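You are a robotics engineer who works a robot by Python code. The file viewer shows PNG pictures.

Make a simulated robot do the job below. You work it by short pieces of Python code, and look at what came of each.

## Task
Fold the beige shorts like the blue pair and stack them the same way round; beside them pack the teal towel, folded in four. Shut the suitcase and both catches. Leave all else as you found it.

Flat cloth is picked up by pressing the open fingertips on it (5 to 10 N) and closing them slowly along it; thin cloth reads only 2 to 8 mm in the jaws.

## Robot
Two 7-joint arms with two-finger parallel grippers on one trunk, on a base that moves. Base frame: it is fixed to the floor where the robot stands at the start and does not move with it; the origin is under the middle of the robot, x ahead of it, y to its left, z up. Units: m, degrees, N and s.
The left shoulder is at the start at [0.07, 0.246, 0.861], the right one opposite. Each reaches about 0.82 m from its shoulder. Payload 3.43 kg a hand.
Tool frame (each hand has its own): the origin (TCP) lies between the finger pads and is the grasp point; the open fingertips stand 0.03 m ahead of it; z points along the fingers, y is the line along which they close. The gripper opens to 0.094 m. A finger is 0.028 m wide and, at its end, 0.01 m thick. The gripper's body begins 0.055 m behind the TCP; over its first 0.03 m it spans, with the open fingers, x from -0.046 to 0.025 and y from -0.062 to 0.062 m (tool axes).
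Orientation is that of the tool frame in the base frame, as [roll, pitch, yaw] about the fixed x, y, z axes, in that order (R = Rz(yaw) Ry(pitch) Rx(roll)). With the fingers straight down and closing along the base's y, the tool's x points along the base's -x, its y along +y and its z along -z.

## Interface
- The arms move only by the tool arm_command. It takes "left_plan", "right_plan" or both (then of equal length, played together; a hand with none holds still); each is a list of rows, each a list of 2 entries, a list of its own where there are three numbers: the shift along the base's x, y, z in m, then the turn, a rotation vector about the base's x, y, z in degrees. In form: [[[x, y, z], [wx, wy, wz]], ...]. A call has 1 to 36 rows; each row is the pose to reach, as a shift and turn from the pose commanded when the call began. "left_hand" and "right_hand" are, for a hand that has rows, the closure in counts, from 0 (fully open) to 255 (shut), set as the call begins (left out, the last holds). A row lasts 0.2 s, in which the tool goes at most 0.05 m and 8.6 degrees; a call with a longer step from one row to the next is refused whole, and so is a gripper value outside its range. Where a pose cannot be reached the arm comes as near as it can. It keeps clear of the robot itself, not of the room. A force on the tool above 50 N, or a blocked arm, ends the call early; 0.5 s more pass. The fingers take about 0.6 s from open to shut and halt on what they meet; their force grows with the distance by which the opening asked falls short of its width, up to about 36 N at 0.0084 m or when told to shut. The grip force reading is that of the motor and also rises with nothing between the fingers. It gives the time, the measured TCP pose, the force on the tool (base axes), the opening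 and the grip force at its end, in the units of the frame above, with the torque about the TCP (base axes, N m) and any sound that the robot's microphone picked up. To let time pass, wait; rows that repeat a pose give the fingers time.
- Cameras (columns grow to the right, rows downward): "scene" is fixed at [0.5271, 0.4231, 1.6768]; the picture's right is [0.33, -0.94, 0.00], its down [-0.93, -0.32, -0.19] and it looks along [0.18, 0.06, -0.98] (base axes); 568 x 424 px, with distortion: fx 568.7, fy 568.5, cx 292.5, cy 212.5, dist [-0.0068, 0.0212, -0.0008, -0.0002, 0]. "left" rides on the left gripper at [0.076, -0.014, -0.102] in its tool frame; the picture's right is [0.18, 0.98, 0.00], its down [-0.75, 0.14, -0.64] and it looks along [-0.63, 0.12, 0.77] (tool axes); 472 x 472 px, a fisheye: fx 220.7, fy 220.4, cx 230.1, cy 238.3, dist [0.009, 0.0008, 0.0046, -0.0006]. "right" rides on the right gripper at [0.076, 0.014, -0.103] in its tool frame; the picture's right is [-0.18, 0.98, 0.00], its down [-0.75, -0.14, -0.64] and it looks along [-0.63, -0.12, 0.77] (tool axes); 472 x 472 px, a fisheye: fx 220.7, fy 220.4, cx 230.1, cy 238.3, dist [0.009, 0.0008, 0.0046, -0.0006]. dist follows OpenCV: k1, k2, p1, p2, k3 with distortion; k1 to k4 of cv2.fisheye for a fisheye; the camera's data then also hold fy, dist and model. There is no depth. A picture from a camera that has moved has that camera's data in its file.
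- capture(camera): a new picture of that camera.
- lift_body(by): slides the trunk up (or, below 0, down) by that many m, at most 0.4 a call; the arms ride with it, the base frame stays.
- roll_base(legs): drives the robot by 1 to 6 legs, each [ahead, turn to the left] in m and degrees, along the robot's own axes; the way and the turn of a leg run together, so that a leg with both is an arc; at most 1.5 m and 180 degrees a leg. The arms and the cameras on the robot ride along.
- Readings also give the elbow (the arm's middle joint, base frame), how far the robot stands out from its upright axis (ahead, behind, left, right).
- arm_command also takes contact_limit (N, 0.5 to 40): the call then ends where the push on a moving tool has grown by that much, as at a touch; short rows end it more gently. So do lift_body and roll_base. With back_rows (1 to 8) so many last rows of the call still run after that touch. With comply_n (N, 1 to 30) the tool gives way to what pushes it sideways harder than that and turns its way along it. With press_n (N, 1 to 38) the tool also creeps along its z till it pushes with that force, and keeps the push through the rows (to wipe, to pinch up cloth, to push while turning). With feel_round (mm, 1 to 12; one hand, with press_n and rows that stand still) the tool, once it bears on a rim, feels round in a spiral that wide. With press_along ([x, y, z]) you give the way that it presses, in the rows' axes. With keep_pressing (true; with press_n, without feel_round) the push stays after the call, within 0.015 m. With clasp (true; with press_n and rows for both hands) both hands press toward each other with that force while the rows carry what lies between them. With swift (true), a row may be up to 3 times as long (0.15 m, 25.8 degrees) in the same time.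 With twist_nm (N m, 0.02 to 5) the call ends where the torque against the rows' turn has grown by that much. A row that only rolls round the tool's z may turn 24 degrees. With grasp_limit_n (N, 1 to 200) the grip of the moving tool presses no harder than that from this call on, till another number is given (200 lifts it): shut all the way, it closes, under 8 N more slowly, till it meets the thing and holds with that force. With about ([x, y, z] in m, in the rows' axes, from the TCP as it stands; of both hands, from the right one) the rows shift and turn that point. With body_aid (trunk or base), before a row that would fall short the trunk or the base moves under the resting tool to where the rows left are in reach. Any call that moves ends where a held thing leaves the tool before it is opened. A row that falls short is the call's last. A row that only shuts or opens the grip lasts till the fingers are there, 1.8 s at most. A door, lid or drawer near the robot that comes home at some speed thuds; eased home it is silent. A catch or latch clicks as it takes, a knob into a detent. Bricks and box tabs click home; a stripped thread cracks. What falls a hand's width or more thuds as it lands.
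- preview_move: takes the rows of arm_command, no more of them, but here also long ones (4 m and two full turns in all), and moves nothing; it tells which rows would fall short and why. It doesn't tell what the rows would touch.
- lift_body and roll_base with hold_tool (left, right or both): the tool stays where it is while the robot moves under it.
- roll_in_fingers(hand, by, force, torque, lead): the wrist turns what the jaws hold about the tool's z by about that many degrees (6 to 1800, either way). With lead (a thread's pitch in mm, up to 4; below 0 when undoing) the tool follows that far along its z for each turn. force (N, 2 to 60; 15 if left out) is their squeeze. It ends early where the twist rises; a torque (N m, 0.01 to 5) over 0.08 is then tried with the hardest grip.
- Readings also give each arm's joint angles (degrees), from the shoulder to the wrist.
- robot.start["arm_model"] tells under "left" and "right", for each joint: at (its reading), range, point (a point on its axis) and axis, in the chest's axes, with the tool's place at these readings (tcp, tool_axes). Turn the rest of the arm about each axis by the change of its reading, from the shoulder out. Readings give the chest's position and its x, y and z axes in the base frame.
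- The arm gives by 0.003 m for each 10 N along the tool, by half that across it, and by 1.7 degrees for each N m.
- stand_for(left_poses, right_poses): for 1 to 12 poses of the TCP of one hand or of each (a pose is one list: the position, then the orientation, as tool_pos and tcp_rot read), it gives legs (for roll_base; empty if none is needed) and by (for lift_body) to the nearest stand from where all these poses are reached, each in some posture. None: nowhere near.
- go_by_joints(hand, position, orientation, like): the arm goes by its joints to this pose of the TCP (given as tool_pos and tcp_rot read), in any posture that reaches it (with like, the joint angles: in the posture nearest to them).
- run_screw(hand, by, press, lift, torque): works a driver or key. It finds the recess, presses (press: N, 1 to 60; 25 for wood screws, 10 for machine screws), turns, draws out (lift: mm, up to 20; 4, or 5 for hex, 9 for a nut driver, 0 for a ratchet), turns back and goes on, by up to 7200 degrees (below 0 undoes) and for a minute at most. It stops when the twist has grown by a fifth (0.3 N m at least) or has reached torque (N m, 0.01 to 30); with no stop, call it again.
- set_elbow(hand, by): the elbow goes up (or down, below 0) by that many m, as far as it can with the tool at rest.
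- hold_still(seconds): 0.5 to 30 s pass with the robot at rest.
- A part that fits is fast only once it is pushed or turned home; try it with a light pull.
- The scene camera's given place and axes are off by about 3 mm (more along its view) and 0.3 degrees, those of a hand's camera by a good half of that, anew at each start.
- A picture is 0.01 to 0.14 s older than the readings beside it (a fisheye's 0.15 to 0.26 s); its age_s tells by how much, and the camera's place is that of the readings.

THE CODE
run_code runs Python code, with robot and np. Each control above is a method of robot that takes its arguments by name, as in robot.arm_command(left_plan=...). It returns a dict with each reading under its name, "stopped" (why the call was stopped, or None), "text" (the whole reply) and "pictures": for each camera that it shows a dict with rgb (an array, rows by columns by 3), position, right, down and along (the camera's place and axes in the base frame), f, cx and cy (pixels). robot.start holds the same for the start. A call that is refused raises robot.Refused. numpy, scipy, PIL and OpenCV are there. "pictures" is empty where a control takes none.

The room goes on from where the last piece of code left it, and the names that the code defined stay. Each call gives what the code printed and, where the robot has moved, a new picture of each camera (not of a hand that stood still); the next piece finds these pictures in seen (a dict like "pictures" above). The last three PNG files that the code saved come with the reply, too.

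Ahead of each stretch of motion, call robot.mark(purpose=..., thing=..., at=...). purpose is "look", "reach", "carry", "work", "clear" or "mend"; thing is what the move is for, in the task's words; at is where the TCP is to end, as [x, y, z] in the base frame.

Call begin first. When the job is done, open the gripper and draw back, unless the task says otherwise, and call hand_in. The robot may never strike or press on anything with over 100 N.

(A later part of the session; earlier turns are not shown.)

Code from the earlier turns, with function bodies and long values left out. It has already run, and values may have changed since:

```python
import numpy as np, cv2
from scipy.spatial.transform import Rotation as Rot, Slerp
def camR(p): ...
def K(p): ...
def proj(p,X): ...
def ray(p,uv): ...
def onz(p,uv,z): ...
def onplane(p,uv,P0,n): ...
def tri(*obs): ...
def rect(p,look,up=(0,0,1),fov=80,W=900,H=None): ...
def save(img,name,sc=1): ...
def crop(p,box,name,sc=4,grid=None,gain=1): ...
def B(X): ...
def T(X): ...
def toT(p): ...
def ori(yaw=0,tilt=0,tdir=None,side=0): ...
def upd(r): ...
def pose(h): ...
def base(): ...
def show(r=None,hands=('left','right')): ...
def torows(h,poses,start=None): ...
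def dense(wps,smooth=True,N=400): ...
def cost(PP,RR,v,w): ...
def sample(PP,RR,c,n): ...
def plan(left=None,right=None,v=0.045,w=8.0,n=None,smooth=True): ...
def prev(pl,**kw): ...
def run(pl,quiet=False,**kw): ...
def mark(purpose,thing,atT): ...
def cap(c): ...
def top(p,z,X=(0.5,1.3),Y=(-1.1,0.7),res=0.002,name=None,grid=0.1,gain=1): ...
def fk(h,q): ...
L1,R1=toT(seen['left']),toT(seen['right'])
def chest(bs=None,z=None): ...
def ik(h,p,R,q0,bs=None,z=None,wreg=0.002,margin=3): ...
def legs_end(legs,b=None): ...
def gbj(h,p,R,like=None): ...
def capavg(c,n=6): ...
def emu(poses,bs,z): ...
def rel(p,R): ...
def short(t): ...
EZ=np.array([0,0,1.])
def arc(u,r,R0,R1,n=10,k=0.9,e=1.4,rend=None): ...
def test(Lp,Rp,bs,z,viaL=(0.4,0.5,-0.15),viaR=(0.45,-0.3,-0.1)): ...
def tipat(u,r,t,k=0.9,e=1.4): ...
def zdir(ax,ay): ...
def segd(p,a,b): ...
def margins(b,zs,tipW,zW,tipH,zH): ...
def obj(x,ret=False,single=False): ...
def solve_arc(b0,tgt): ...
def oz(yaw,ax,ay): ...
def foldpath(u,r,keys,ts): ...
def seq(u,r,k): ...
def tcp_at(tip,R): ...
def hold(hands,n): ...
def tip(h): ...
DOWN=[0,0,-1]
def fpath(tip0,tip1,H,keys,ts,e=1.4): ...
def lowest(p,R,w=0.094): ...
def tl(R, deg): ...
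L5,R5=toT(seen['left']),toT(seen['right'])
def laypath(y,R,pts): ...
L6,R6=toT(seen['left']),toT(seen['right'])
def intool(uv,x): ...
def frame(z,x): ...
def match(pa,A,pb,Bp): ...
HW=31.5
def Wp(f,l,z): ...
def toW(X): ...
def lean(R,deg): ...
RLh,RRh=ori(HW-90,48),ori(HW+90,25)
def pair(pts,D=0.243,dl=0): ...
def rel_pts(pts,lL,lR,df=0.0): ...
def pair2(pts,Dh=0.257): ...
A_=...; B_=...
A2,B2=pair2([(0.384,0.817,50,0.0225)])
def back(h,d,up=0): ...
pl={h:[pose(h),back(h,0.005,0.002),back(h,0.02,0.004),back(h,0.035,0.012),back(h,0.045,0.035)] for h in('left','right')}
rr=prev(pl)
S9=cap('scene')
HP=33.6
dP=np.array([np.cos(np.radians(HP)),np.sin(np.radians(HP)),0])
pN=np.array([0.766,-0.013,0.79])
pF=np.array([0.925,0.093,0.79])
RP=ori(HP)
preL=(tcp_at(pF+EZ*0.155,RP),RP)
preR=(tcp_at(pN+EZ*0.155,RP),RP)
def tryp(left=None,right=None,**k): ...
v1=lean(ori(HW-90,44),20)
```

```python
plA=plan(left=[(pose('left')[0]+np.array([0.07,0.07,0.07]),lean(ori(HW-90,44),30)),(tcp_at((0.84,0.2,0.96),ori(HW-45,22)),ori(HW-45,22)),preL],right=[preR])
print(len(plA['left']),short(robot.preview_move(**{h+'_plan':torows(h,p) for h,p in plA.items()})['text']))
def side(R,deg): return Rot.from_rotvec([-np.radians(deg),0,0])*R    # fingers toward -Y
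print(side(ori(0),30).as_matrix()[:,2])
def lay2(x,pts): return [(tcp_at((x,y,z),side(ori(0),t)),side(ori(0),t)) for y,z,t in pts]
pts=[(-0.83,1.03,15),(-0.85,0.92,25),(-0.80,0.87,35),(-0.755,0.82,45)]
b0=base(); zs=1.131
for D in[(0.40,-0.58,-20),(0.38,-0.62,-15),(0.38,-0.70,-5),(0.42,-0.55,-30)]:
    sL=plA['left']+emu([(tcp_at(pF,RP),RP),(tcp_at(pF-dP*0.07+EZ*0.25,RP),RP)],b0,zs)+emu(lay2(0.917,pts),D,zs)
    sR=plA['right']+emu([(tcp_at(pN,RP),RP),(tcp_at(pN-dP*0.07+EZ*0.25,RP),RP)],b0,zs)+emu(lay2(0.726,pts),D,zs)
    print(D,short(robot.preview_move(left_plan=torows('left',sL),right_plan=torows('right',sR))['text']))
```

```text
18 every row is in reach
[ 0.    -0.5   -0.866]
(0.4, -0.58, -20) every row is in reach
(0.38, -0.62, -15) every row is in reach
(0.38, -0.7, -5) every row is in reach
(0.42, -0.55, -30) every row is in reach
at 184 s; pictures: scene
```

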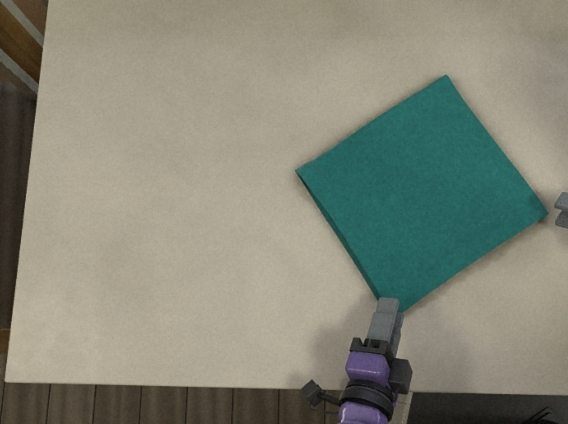

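```python
mark('reach','teal towel, centre line',tcp_at(pN,RP))
r=run(plA)
if r['stopped'] is None and np.linalg.norm(pose('left')[0]-preL[0])<0.005 and np.linalg.norm(pose('right')[0]-preR[0])<0.005:
    r=upd(robot.lift_body(by=-0.11)); show(r)
    r=run(plan(left=[(tcp_at(pF+EZ*0.015,RP),RP)],right=[(tcp_at(pN+EZ*0.015,RP),RP)],v=0.01),left_hand=25,right_hand=25)
```

```text
t 188.8 stopped: None
  | left joints allow a turn about the tool's z of: [250.0, -130.0]
  | right joints allow a turn about the tool's z of: [360.0, -50.0]
  | stops so far: 1, the hardest at 67 N
left T [0.9246 0.0927 0.9754] z [ 0. -0. -1.] y [-0.55  0.84 -0.  ] F [-0.3  0.6  0.4] w 0.0238 gf 0.1 q [94.9, 3.1, 61.1, 55.8, -45.1, -82.3, 72.8] elb [0.61 0.15 1.27]
right T [ 0.765  -0.0125  0.9755] z [-0.  0. -1.] y [-0.55  0.83  0.  ] F [ 0.4 -0.  -0.4] w 0.0256 gf 0.0 q [104.5, 11.8, 60.8, 103.4, 79.1, 72.7, -116.5] elb [ 0.88 -0.29  1.32]
base T [ 0.432 -0.237 31.55 ] chest z 1.2608 out [0.65, 0.27, 0.32, 0.34]
t 191.0 stopped: None
  | stops so far: 1, the hardest at 67 N
left T [0.9254 0.0924 0.8654] z [ 0. -0. -1.] y [-0.55  0.84 -0.  ] F [ 0.  -0.3  0.8] w 0.0238 gf 0.1 q [94.7, 3.1, 61.3, 55.7, -45.4, -82.3, 72.7] elb [0.61 0.15 1.16]
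right T [ 0.7659 -0.0129  0.8658] z [-0.  0. -1.] y [-0.56  0.83  0.  ] F [ 0.4 -0.2 -0.4] w 0.0256 gf 0.1 q [103.9, 12.2, 61.3, 103.4, 78.2, 73.3, -116.7] elb [ 0.88 -0.29  1.21]
base T [ 0.432 -0.237 31.55 ] chest z 1.1516 out [0.65, 0.27, 0.32, 0.34]
t 193.1 stopped: None
  | left joints allow a turn about the tool's z of: [250.0, -130.0]
  | right joints allow a turn about the tool's z of: [360.0, -50.0]
  | stops so far: 1, the hardest at 67 N
left T [0.9251 0.0942 0.8366] z [-0. -0. -1.] y [-0.55  0.83 -0.  ] F [-0.5 -0.   0.5] w 0.0842 gf 0.0 q [91.6, 1.4, 59.6, 52.2, -46.1, -80.0, 70.8] elb [0.62 0.15 1.15]
right T [ 0.7653 -0.0125  0.8364] z [-0.  0. -1.] y [-0.55  0.83  0.  ] F [ 0.4 -0.2 -0.4] w 0.0846 gf 0.1 q [100.6, 10.8, 59.4, 101.5, 76.2, 70.6, -115.1] elb [ 0.88 -0.28  1.19]
base T [ 0.432 -0.237 31.55 ] chest z 1.1517 out [0.65, 0.27, 0.31, 0.34]
at 193 s; pictures: scene, right, left
```

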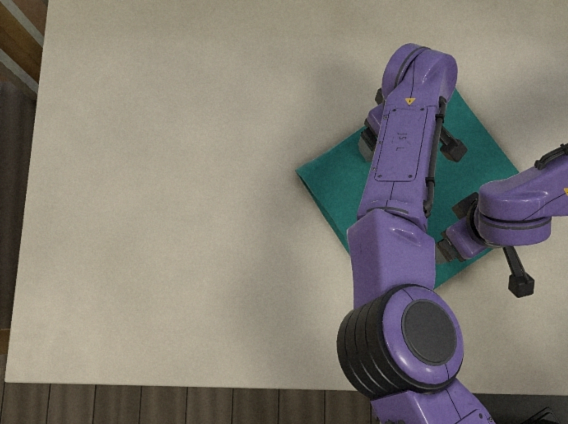

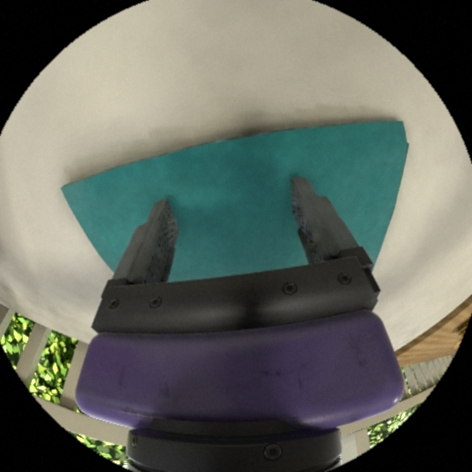

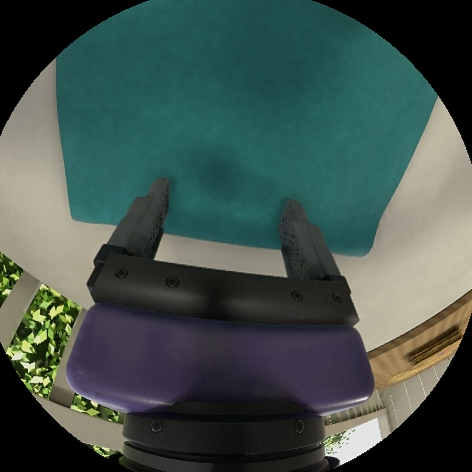

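```python
R14,L18=toT(seen['right']),toT(seen['left']); nP=np.array([-dP[1],dP[0],0])
def loc(X,h): d=X-tip(h); return np.array([d@dP,d@nP]).round(4)
nr,nl,nl2=[loc(onz(R14,uv,0.789),'right') for uv in((62,187),(403,121),(409,144))]; fr,fl=[loc(onz(L18,uv,0.792),'left') for uv in((71,219),(371,254))]
print(nr,nl,nl2,fr,fl)
```

```text
[-0.0392 -0.1467] [-0.0443  0.1452] [-0.0248  0.1552] [ 0.0497 -0.1471] [0.0383 0.1615]
at 193 s; pictures: none, as the robot has not moved
```

```python
mark('work','teal towel, pinch the second fold',tcp_at(pN,RP))
pl=plan(left=[(tcp_at(pF+nP*0.006+EZ*0.002,RP),RP)],right=[(tcp_at(pN+nP*0.002+EZ*0.002,RP),RP)],v=0.008)
for h in pl: pl[h]+= [pl[h][-1]]*5
r=run(pl,press_n=9,press_along=DOWN); print(tip('left'),tip('right'))
r=run(hold(('left','right'),5),press_n=9,press_along=DOWN,left_hand=255,right_hand=255,grasp_limit_n=36)
print(tip('left'),tip('right'))
a=cap('left'); b=cap('right')
save(np.hstack([rect(a,tip('left'),fov=70,W=600)['rgb'],rect(b,tip('right'),fov=70,W=600)['rgb']]),'a.png')
```

```text
t 194.7 stopped: None
  | left_mean force: [2.28, 0.25, 8.09]
  | right_mean force: [1.51, -0.03, 8.94]
  | left joints allow a turn about the tool's z of: [250.0, -130.0]
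  | right joints allow a turn about the tool's z of: [360.0, -60.0]
  | stops so far: 1, the hardest at 67 N
left T [0.9223 0.097  0.8169] z [ 0. -0. -1.] y [-0.56  0.83 -0.  ] F [ 2.4 -0.8  9.7] w 0.0842 gf 0.0 q [89.6, 1.1, 58.3, 51.0, -47.1, -77.3, 69.1] elb [0.62 0.14 1.13]
right T [ 0.7647 -0.0121  0.8168] z [ 0.01  0.   -1.  ] y [-0.55  0.84 -0.  ] F [1.6 0.  9.1] w 0.0846 gf 0.1 q [98.4, 9.4, 58.0, 99.8, 74.3, 69.0, -113.2] elb [ 0.88 -0.28  1.18]
base T [ 0.432 -0.237 31.55 ] chest z 1.1517 out [0.65, 0.27, 0.31, 0.33]
[0.9224 0.0969 0.7869] [ 0.765  -0.012   0.7868]
t 197.8 stopped: None
  | left_mean force: [-0.97, -1.12, 9.16]
  | right_mean force: [1.23, 0.41, 8.99]
  | left joints allow a turn about the tool's z of: [250.0, -130.0]
  | right joints allow a turn about the tool's z of: [360.0, -60.0]
  | stops so far: 1, the hardest at 67 N
left T [0.9212 0.0966 0.8168] z [-0.  0. -1.] y [-0.55  0.83  0.  ] F [-2.1 -0.8  9.8] w 0.009 gf 36.6 q [89.7, 0.8, 57.9, 50.8, -46.7, -77.4, 69.0] elb [0.62 0.14 1.14]
right T [ 0.7644 -0.0112  0.8168] z [ 0.01 -0.   -1.  ] y [-0.55  0.84 -0.01] F [2.5 0.2 8.3] w 0.0173 gf 35.4 q [98.4, 9.1, 58.0, 99.3, 74.7, 69.2, -113.8] elb [ 0.88 -0.28  1.18]
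base T [ 0.432 -0.237 31.55 ] chest z 1.1518 out [0.65, 0.27, 0.31, 0.33]
[0.9211 0.0966 0.7868] [ 0.7646 -0.0113  0.7868]
at 198 s; pictures: scene, right, left, a.png
```

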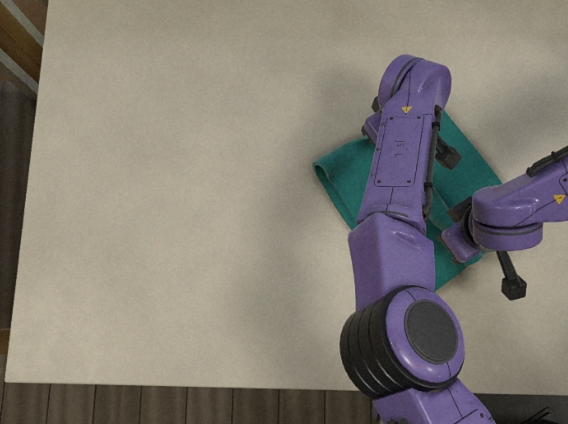

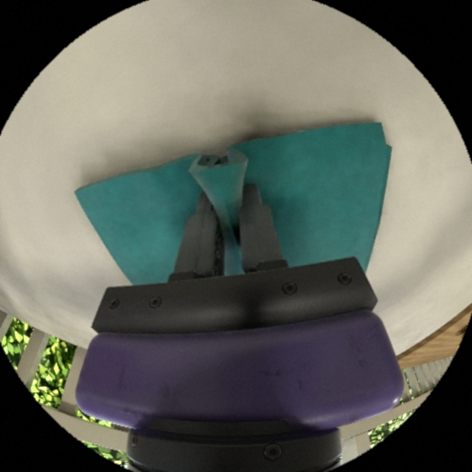

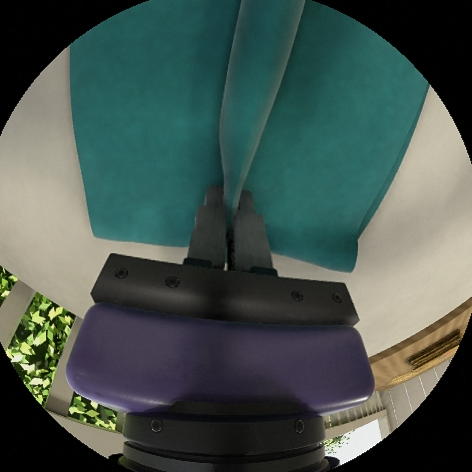

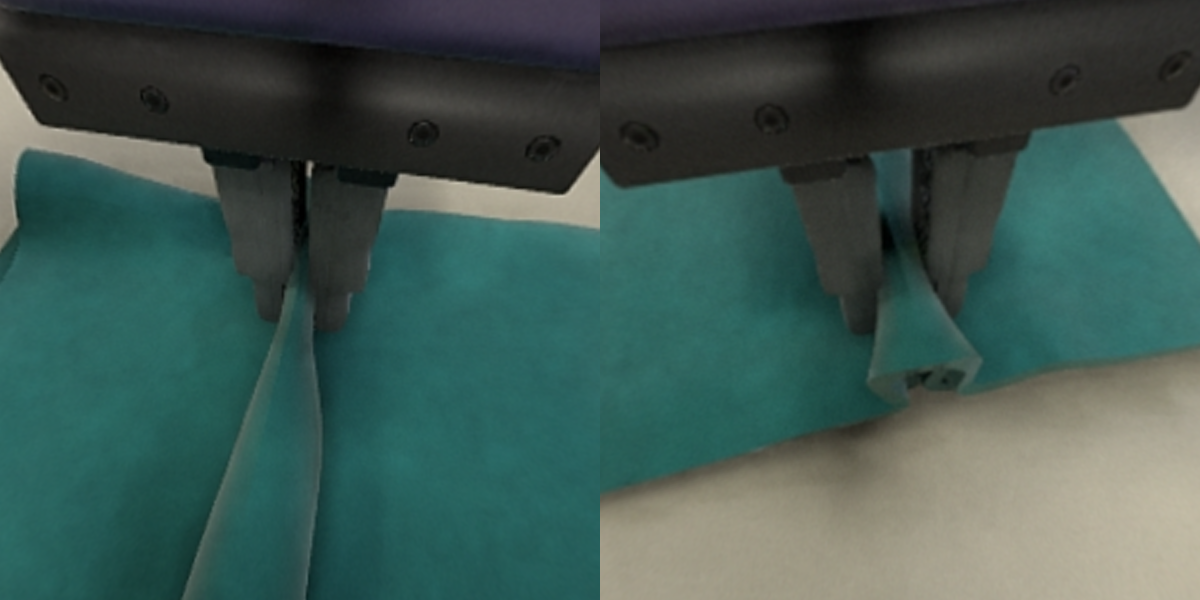

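```python
tF,tN=tip('left'),tip('right')
pl=plan(left=[(tcp_at(tF+EZ*0.10-dP*0.005,RP),RP),(tcp_at(tF+EZ*0.26-dP*0.04,RP),RP)],right=[(tcp_at(tN+EZ*0.10-dP*0.004,RP),RP),(tcp_at(tN+EZ*0.26-dP*0.039,RP),RP)],v=0.025); rr=prev(pl)
mark('carry','teal towel',pl['right'][-1][0])
if 'short' not in rr['text']:
    r=run(pl,grasp_limit_n=200)
    a=cap('left'); b=cap('right')
    save(np.hstack([rect(a,tip('left')-EZ*0.05,fov=70,W=600)['rgb'],rect(b,tip('right')-EZ*0.05,fov=70,W=600)['rgb']]),'a.png')
legsD=[[-0.1,-30],[0,-88],[0.2,0],[0.15,36],[0,30]]; b=base()
for lg in legsD:
    b=legs_end([lg],b); h=np.radians(b[2]); print(b,'col',round(b[0]-0.06*np.cos(h)+0.125*abs(np.sin(h)),3))
```

```text
every row is in reach
t 200.5 stopped: None
  | left joints allow a turn about the tool's z of: [300.0, -120.0]
  | right joints allow a turn about the tool's z of: [300.0, -40.0]
  | stops so far: 1, the hardest at 67 N
left T [0.8881 0.0758 1.0728] z [ 0.  0. -1.] y [-0.55  0.83  0.  ] F [ 0.2  0.6 -0.7] w 0.009 gf 36.3 q [119.4, 10.3, 65.2, 70.4, -25.2, -101.0, 84.7] elb [0.57 0.17 1.28]
right T [ 0.7329 -0.0328  1.0728] z [-0.01 -0.   -1.  ] y [-0.55  0.83  0.  ] F [ 1.1  0.3 -0.9] w 0.0169 gf 34.7 q [125.3, 18.9, 76.9, 109.5, 93.2, 95.0, -126.7] elb [ 0.85 -0.34  1.31]
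base T [ 0.432 -0.237 31.55 ] chest z 1.1512 out [0.61, 0.27, 0.35, 0.37]
[ 0.337  -0.2652  1.55  ] col 0.28
[  0.337   -0.2652 -86.45  ] col 0.458
[  0.3493  -0.4648 -86.45  ] col 0.47
[  0.4035  -0.6021 -50.45  ] col 0.462
[  0.4035  -0.6021 -20.45  ] col 0.391
at 202 s; pictures: scene, right, left, a.png
```

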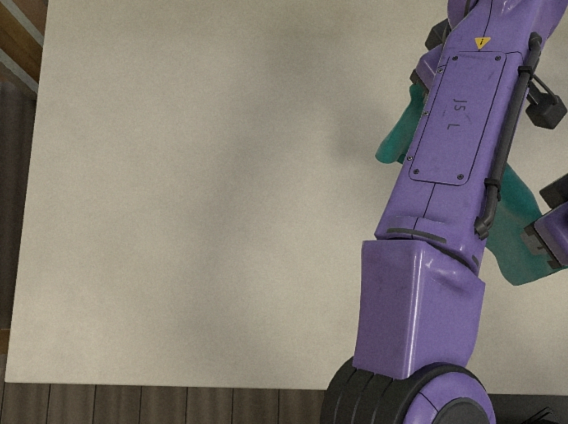

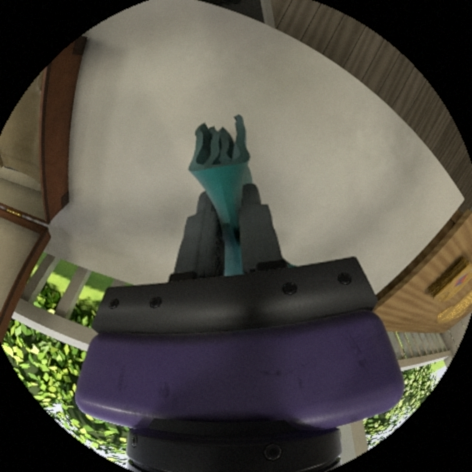

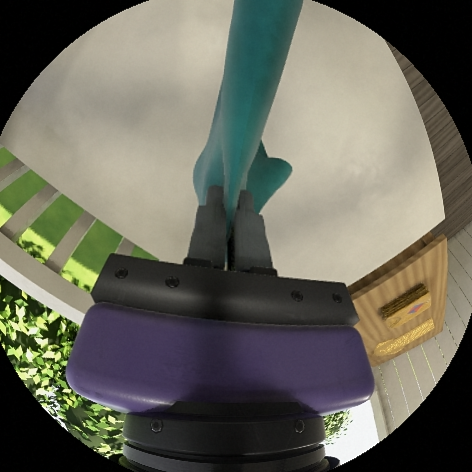

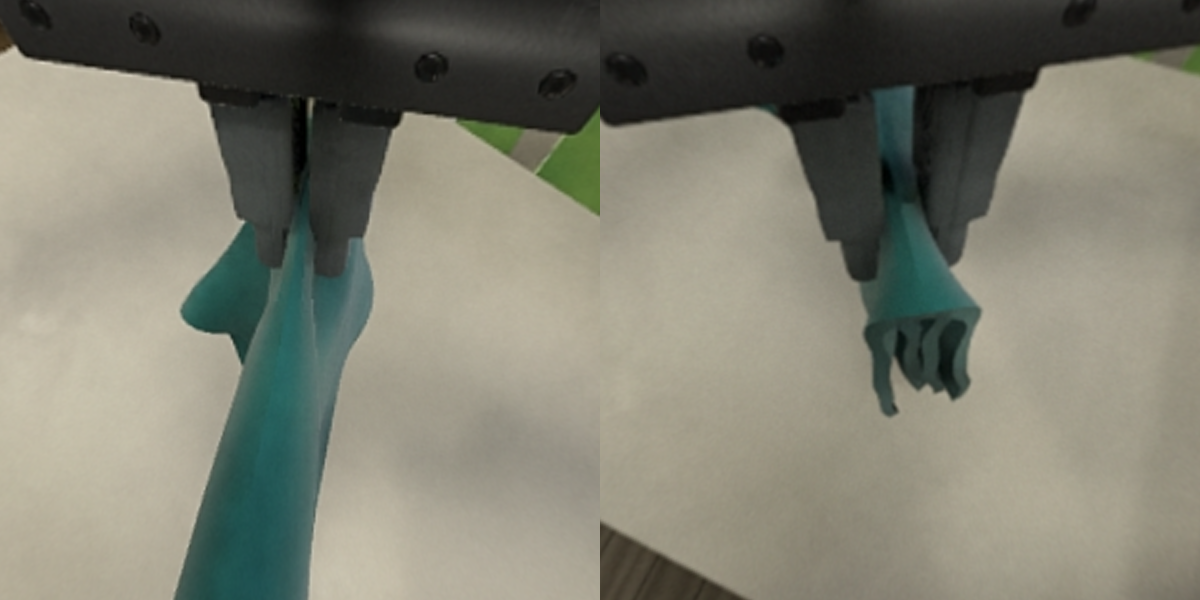

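```python
mark('carry','teal towel',(0.73,-0.80,1.07))
r=upd(robot.roll_base(legs=legsD)); show(r)
R15,L19=cap('right'),cap('left')
save(np.hstack([top(p,0.783,X=(0.55,1.1),Y=(-1.05,-0.5),res=0.0008) for p in(L19,R15)]),'a.png')
top(R15,0.872,X=(0.55,1.1),Y=(-1.05,-0.3),res=0.0008,name='b.png',grid=0.05)
```

```text
t 213.2 stopped: None
  | stops so far: 1, the hardest at 67 N
left T [ 0.9391 -0.7675  1.0721] z [ 0.  0. -1.] y [0.31 0.95 0.  ] F [-0.8  1.1 -0.3] w 0.0086 gf 36.2 q [119.6, 10.1, 64.6, 70.3, -24.9, -100.6, 84.1] elb [ 0.81 -0.46  1.28]
right T [ 0.7575 -0.7143  1.0733] z [-0.  0. -1.] y [0.3  0.95 0.  ] F [ 1.1 -1.1 -0.7] w 0.0094 gf 36.2 q [125.3, 18.9, 77.0, 109.5, 93.2, 95.0, -126.7] elb [ 0.59 -1.    1.31]
base T [  0.408  -0.605 -19.35 ] chest z 1.1512 out [0.61, 0.27, 0.35, 0.37]
at 215 s; pictures: scene, right, left, a.png, b.png
```

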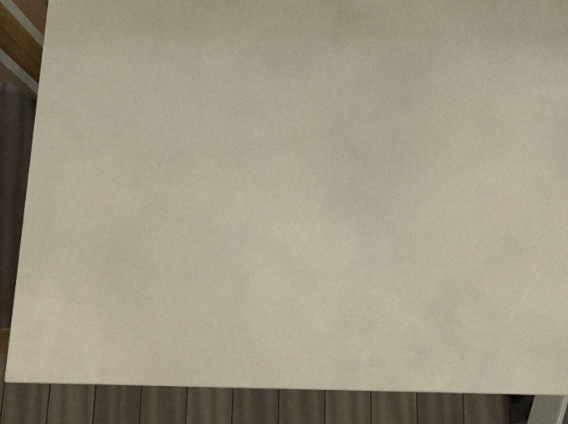

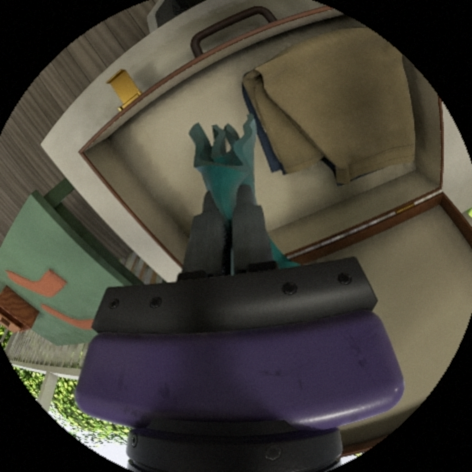

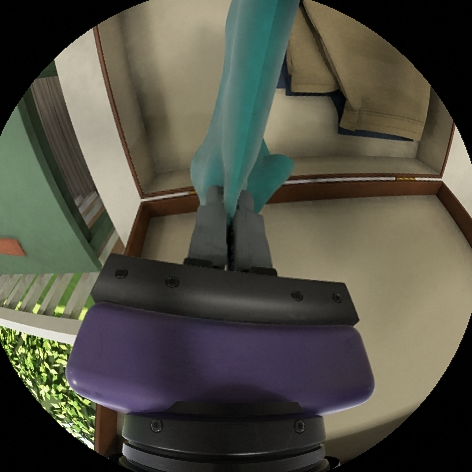

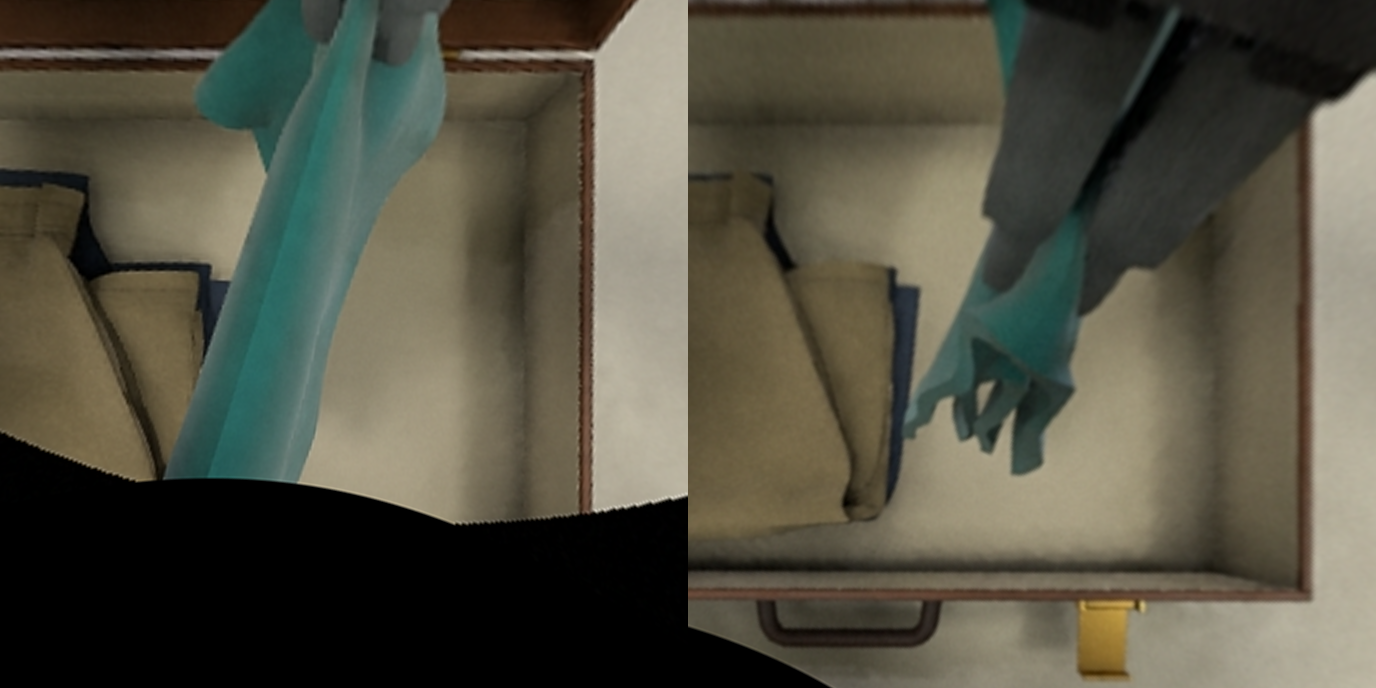

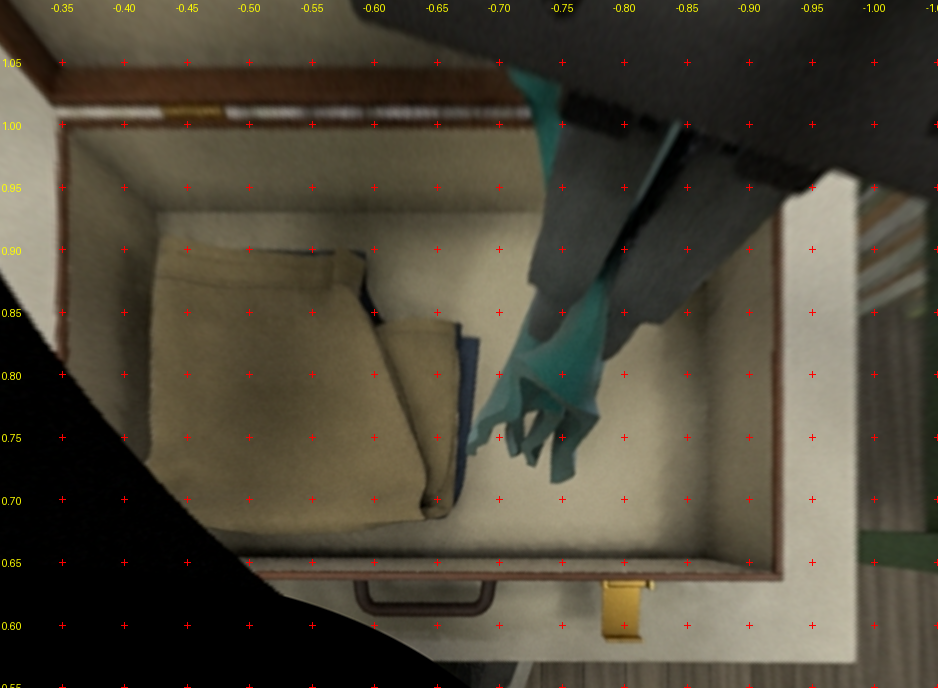

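```python
xF,xN=0.917,0.729
pts=[(-0.84,1.02,18),(-0.855,0.945,35)]
pl=plan(left=lay2(xF,pts),right=lay2(xN,pts),v=0.02,w=5)
nxt=[(-0.86,0.905,38),(-0.80,0.88,42),(-0.757,0.822,45)]
rr=prev(dict(left=pl['left']+lay2(xF,nxt),right=pl['right']+lay2(xN,nxt)))
def housing(h,P): return P[0]+P[1].apply([0.095,-0.014 if h=='left' else 0.014,-0.115])
print(housing('right',lay2(xN,nxt)[-1]),lowest(*lay2(xN,nxt)[-1],0.04))
if 'short' not in rr['text']:
    mark('carry','teal towel, beside the shorts',lay2(xN,nxt)[-1][0])
    r=run(pl)
    a=cap('left'); b=cap('right')
    save(np.hstack([rect(a,(0.93,-0.86,0.87),fov=80,W=600)['rgb'],rect(b,(0.73,-0.86,0.87),fov=80,W=600)['rgb']]),'a.png')
```

```text
every row is in reach
[ 0.634  -0.6446  0.9146] (np.float64(0.838), np.float64(0.882), np.float64(0.802))
t 217.5 stopped: None
  | left joints allow a turn about the tool's z of: [270.0, -160.0]
  | right joints allow a turn about the tool's z of: [350.0, -30.0]
  | stops so far: 1, the hardest at 67 N
left T [ 0.9165 -0.8383  0.9694] z [ 0.   -0.57 -0.82] y [-0.    0.82 -0.57] F [-1.6 -0.6 -1.4] w 0.0083 gf 35.7 q [107.7, 19.8, 63.6, 88.0, -52.1, -43.2, 86.9] elb [ 0.84 -0.42  1.23]
right T [ 0.7289 -0.8382  0.9695] z [-0.   -0.57 -0.82] y [-0.    0.82 -0.57] F [ 1.1 -0.8  0.5] w 0.0094 gf 35.6 q [129.0, 11.5, 54.6, 120.4, 72.4, 102.7, -139.7] elb [ 0.6  -0.97  1.32]
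base T [  0.408  -0.605 -19.35 ] chest z 1.1514 out [0.59, 0.27, 0.39, 0.35]
at 219 s; pictures: scene, right, left, a.png
```

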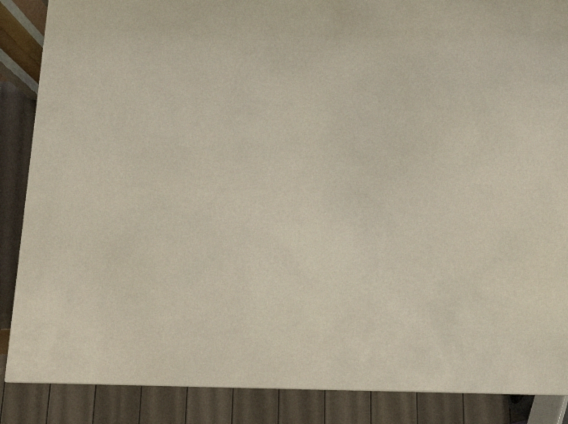

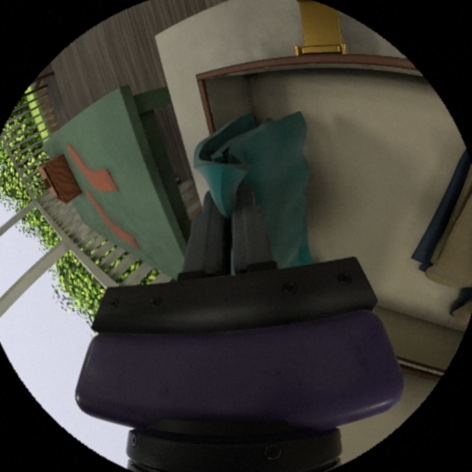

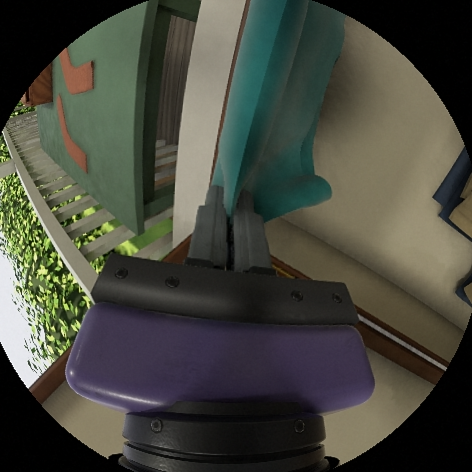

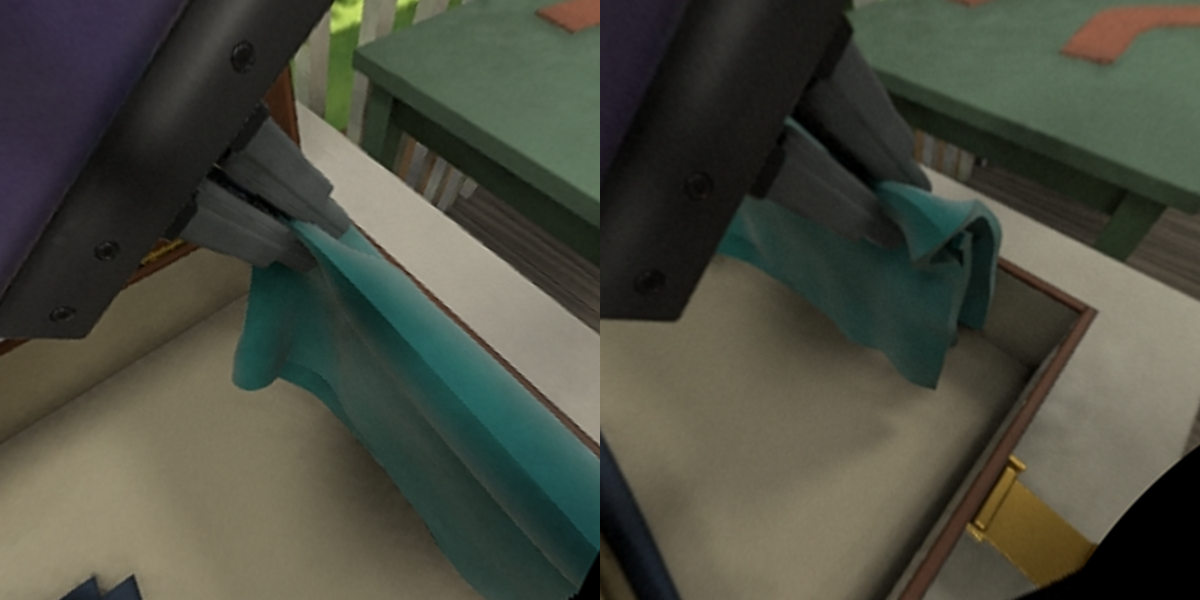

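```python
for x in(0.69,0.70,0.71): print('near',onplane(b,(302,111),(x,0,0),(1,0,0)),onplane(b,(270,116),(x,0,0),(1,0,0)),onplane(b,(252,114),(x,0,0),(1,0,0)))
for x in(0.94,0.955,0.97): print('far',onplane(a,(330,190),(x,0,0),(1,0,0)))
print('mid',tri((a,(345,30)),(b,(308,225))),onplane(a,(313,140),(0.91,0,0),(1,0,0)))
```

```text
near [ 0.69   -0.8436  0.8171] [ 0.69   -0.8655  0.8489] [ 0.69   -0.8941  0.8336]
near [ 0.7    -0.8645  0.7541] [ 0.7    -0.8924  0.7947] [ 0.7    -0.9288  0.7753]
near [ 0.71   -0.8854  0.6912] [ 0.71   -0.9193  0.7405] [ 0.71   -0.9636  0.7169]
far [ 0.94   -0.8077  0.7665]
far [ 0.955 -0.81   0.722]
far [ 0.97   -0.8124  0.6775]
mid (array([ 0.7782, -0.822 ,  0.8915]), [9.2, 6.7]) [ 0.91   -0.8858  0.6122]
at 219 s; pictures: none, as the robot has not moved
```

```python
pts=[(-0.78,0.945,10),(-0.725,0.935,-12),(-0.735,0.909,-15),(-0.79,0.895,-18),(-0.828,0.868,-20)]
fin=[(-0.845,0.845,-20),(-0.850,0.826,-20)]
pl=plan(left=lay2(xF,pts),right=lay2(xN,pts),v=0.016,w=5); print(len(pl['left']))
rr=prev(dict(left=pl['left']+lay2(xF,fin),right=pl['right']+lay2(xN,fin)))
if 'short' not in rr['text']:
    mark('carry','teal towel, beside the shorts',lay2(xN,fin)[-1][0])
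    r=run(pl)
    a=cap('left'); b=cap('right')
    save(np.hstack([rect(a,(0.92,-0.8,0.82),fov=80,W=600)['rgb'],rect(b,(0.73,-0.8,0.82),fov=80,W=600)['rgb']]),'a.png')
```

```text
18
left hand would fall short: row 18, 19, 20 (row 18: joint 2 at its end (1 is at the shoulder); short by 0.004 m and 0.0 degrees; no clear posture reaches the last pose from here; it does with the base 0.1 m ahead and 0.0 to the left; it does with the tool turned by [-29.0, -9.0, 0.0] degrees about the base axes; with body_aid the robot looks for a place from which the rows are in reach)
at 219 s; pictures: scene
```

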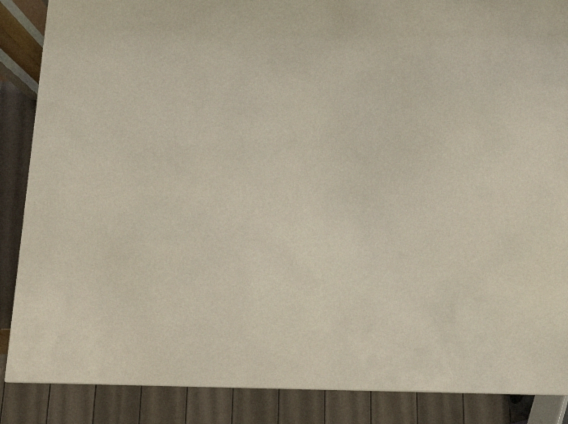

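```python
def lay3(x,pts,fw=0): return [(tcp_at((x,y,z),tl(side(ori(0),t),fw*min(1,(k+1)/4))),tl(side(ori(0),t),fw*min(1,(k+1)/4))) for k,(y,z,t) in enumerate(pts)]
ptsL=[(-0.78,0.945,10),(-0.725,0.935,-10),(-0.735,0.909,-12),(-0.79,0.895,-10),(-0.828,0.868,-7)]
ok=None
for tend in(-10,-6,-2):
    finL=[(-0.845,0.845,tend),(-0.850,0.826,tend)]; ptsL[-1]=(-0.828,0.868,tend)
    LL=lay3(xF,ptsL+finL,4)
    pl=plan(left=LL[:-2],right=lay2(xN,pts),v=0.016,w=5)
    t=short(robot.preview_move(left_plan=torows('left',pl['left']+LL[-2:]),right_plan=torows('right',pl['right']+lay2(xN,fin)))['text']); print(tend,t)
    if 'short' not in t: ok=tend; break
if ok is not None:
    mark('carry','teal towel, beside the shorts',lay2(xN,fin)[-1][0])
    r=run(pl)
    a=cap('left'); b=cap('right')
    save(np.hstack([rect(a,(0.92,-0.8,0.82),fov=80,W=600)['rgb'],rect(b,(0.73,-0.8,0.82),fov=80,W=600)['rgb']]),'a.png')
```

```text
-10 every row is in reach
t 223.1 stopped: None
  | left joints allow a turn about the tool's z of: [290.0, -80.0]
  | right joints allow a turn about the tool's z of: [330.0, -10.0]
  | stops so far: 1, the hardest at 67 N
left T [ 0.9147 -0.834   0.898 ] z [ 0.06  0.17 -0.98] y [-0.01  0.99  0.17] F [-0.1  0.8 -0.7] w 0.0079 gf 36.2 q [103.0, -13.2, 50.8, 52.1, -31.4, -90.4, 101.4] elb [ 0.78 -0.57  1.2 ]
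right T [ 0.7289 -0.8386  0.8962] z [-0.    0.34 -0.94] y [0.   0.94 0.34] F [ 0.9 -0.4 -0.6] w 0.0094 gf 36.2 q [102.0, 52.7, 63.6, 123.9, 82.8, 67.5, -153.8] elb [ 0.5  -1.13  1.18]
base T [  0.408  -0.605 -19.35 ] chest z 1.1518 out [0.61, 0.27, 0.31, 0.53]
at 223 s; pictures: scene, right, left, a.png
```

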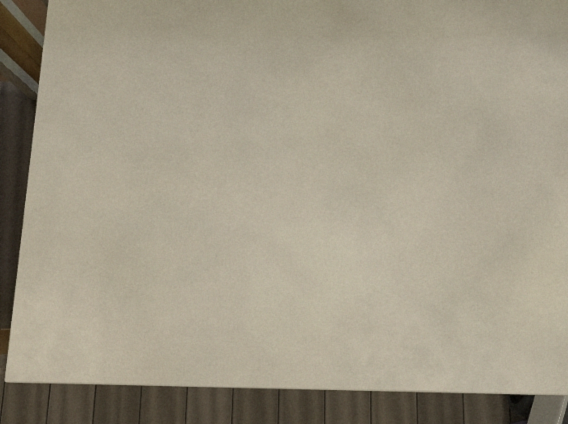

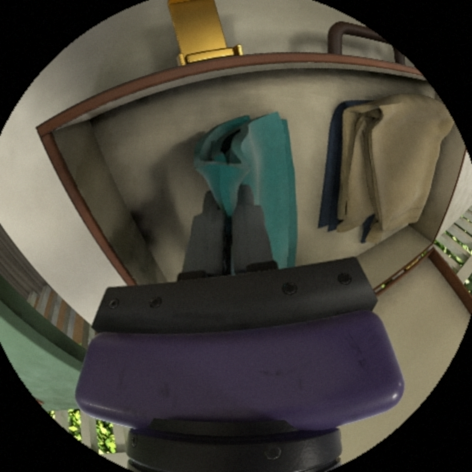

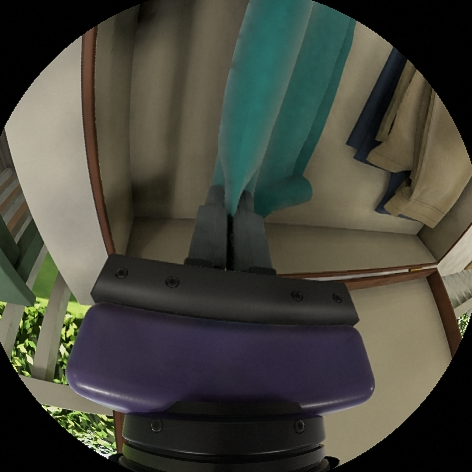

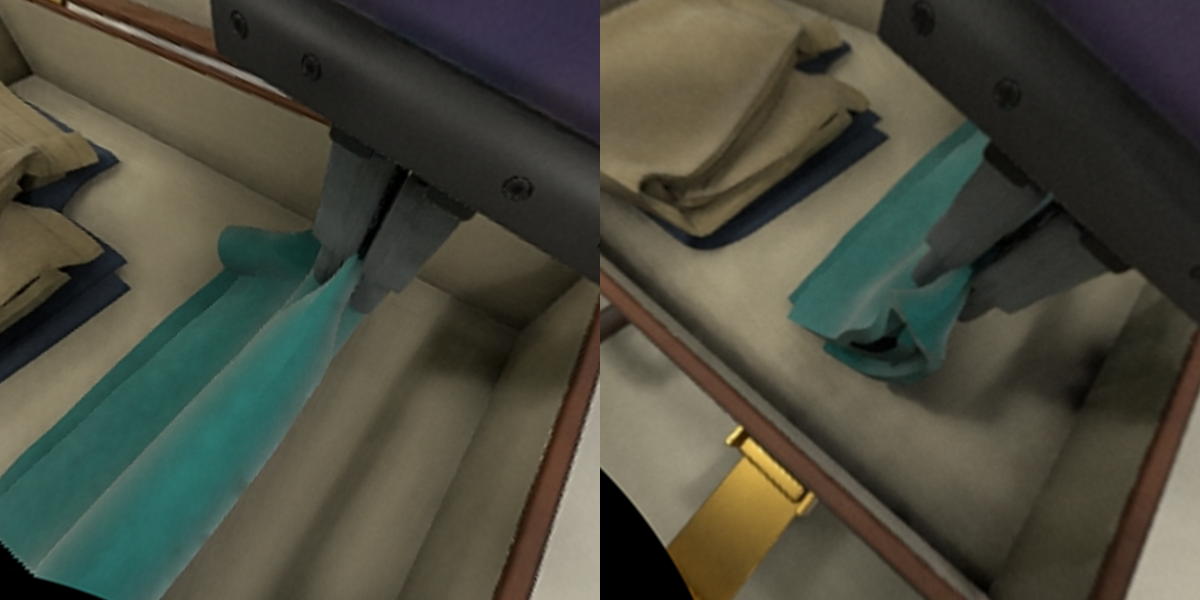

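```python
pl=plan(left=LL[-2:],right=lay2(xN,fin),v=0.008)
r=run(pl,contact_limit=6)
mark('clear','teal towel',tcp_at((xN,-0.84,0.99),ori(0)))
def lift_out(h):
    p,R=pose(h); out=[(p,R),(p,R)]
    for dy,dz in[(-0.002,0.008),(-0.006,0.022),(-0.012,0.04),(-0.012,0.065),(-0.005,0.10),(0.01,0.14)]: out.append((p+np.array([0,dy,dz]),R))
    return out
pl={h:lift_out(h) for h in('left','right')}; rr=prev(pl)
r=run(pl,left_hand=170,right_hand=170)
a=cap('left'); b=cap('right')
save(np.hstack([rect(a,(0.9,-0.8,0.8),fov=70,W=700)['rgb'],rect(b,(0.76,-0.8,0.8),fov=70,W=700)['rgb']]),'a.png')
```

```text
t 225.8 stopped: None
  | left joints allow a turn about the tool's z of: [280.0, -70.0]
  | right joints allow a turn about the tool's z of: [330.0, -10.0]
  | stops so far: 1, the hardest at 67 N
left T [ 0.9158 -0.8542  0.8555] z [ 0.07  0.17 -0.98] y [-0.01  0.99  0.17] F [-0.4  0.1  1.2] w 0.0079 gf 35.9 q [94.0, -20.3, 47.8, 38.2, -32.1, -90.3, 98.0] elb [ 0.77 -0.6   1.15]
right T [ 0.7295 -0.8605  0.854 ] z [-0.    0.34 -0.94] y [-0.    0.94  0.34] F [ 0.4 -0.6 -0.7] w 0.0094 gf 36.5 q [97.8, 54.0, 60.5, 120.3, 81.7, 63.1, -158.2] elb [ 0.5  -1.13  1.16]
base T [  0.408  -0.605 -19.35 ] chest z 1.1518 out [0.62, 0.27, 0.32, 0.54]
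every row is in reach
t 228.4 stopped: None
  | left joints allow a turn about the tool's z of: [310.0, -70.0]
  | right joints allow a turn about the tool's z of: [330.0, -10.0]
  | stops so far: 1, the hardest at 67 N
left T [ 0.9155 -0.845   0.9951] z [ 0.07  0.17 -0.98] y [-0.01  0.99  0.17] F [-0.   0.2  0.7] w 0.031 gf 0.1 q [111.6, -13.7, 55.5, 49.4, -22.5, -102.6, 104.1] elb [ 0.77 -0.57  1.24]
right T [ 0.7292 -0.8501  0.994 ] z [-0.    0.34 -0.94] y [-0.    0.94  0.34] F [ 0.2 -0.2 -1.2] w 0.0313 gf 0.0 q [113.9, 56.7, 68.7, 125.1, 92.1, 80.4, -161.2] elb [ 0.48 -1.13  1.22]
base T [  0.408  -0.605 -19.35 ] chest z 1.1507 out [0.61, 0.27, 0.31, 0.54]
at 228 s; pictures: scene, right, left, a.png
```

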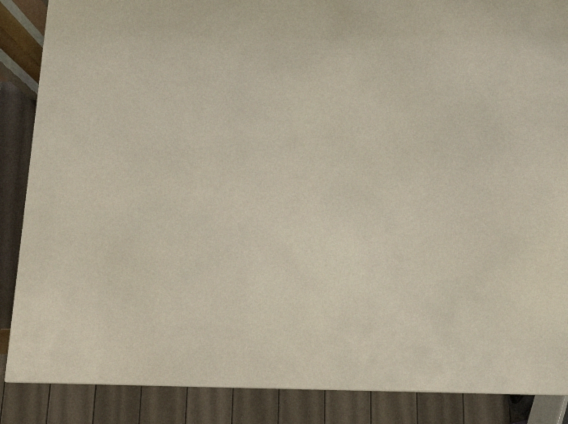

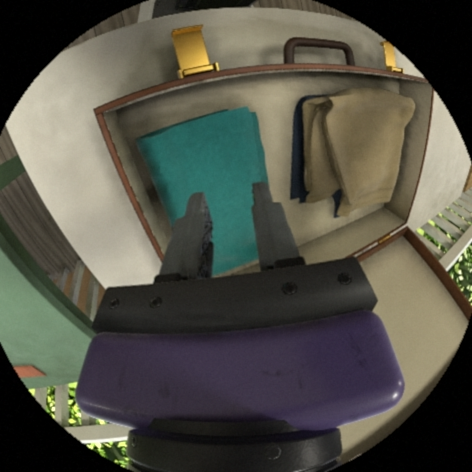

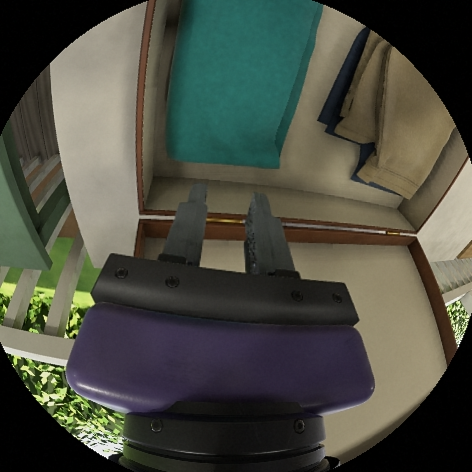

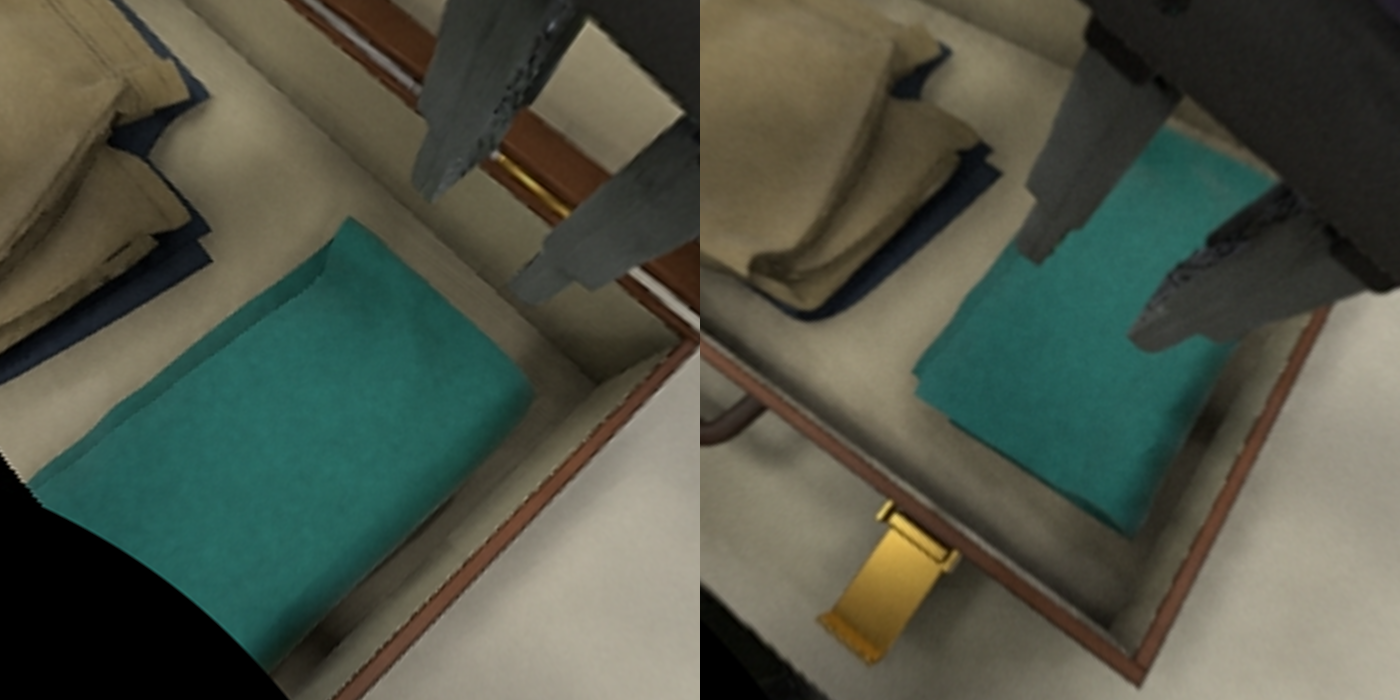

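```python
La,Ra=a,b
save(np.hstack([top(p,0.80,X=(0.6,1.03),Y=(-0.97,-0.32),res=0.0008,gain=1.3) for p in(La,Ra)]),'a.png')
ims=[rect(R6,(1.12,-0.63,1.23),fov=70,W=600)['rgb'],rect(L6,(1.12,-0.47,1.23),fov=70,W=600)['rgb']]
ims2=[rect(L1,(1.12,-0.65,1.23),fov=20,W=600)['rgb'],rect(L5,(1.12,-0.45,1.23),fov=60,W=600)['rgb']]
save(np.clip(np.vstack([np.hstack(ims),np.hstack(ims2)])*1.5,0,255).astype(np.uint8),'b.png')
```

```text
at 228 s; pictures: a.png, b.png
```

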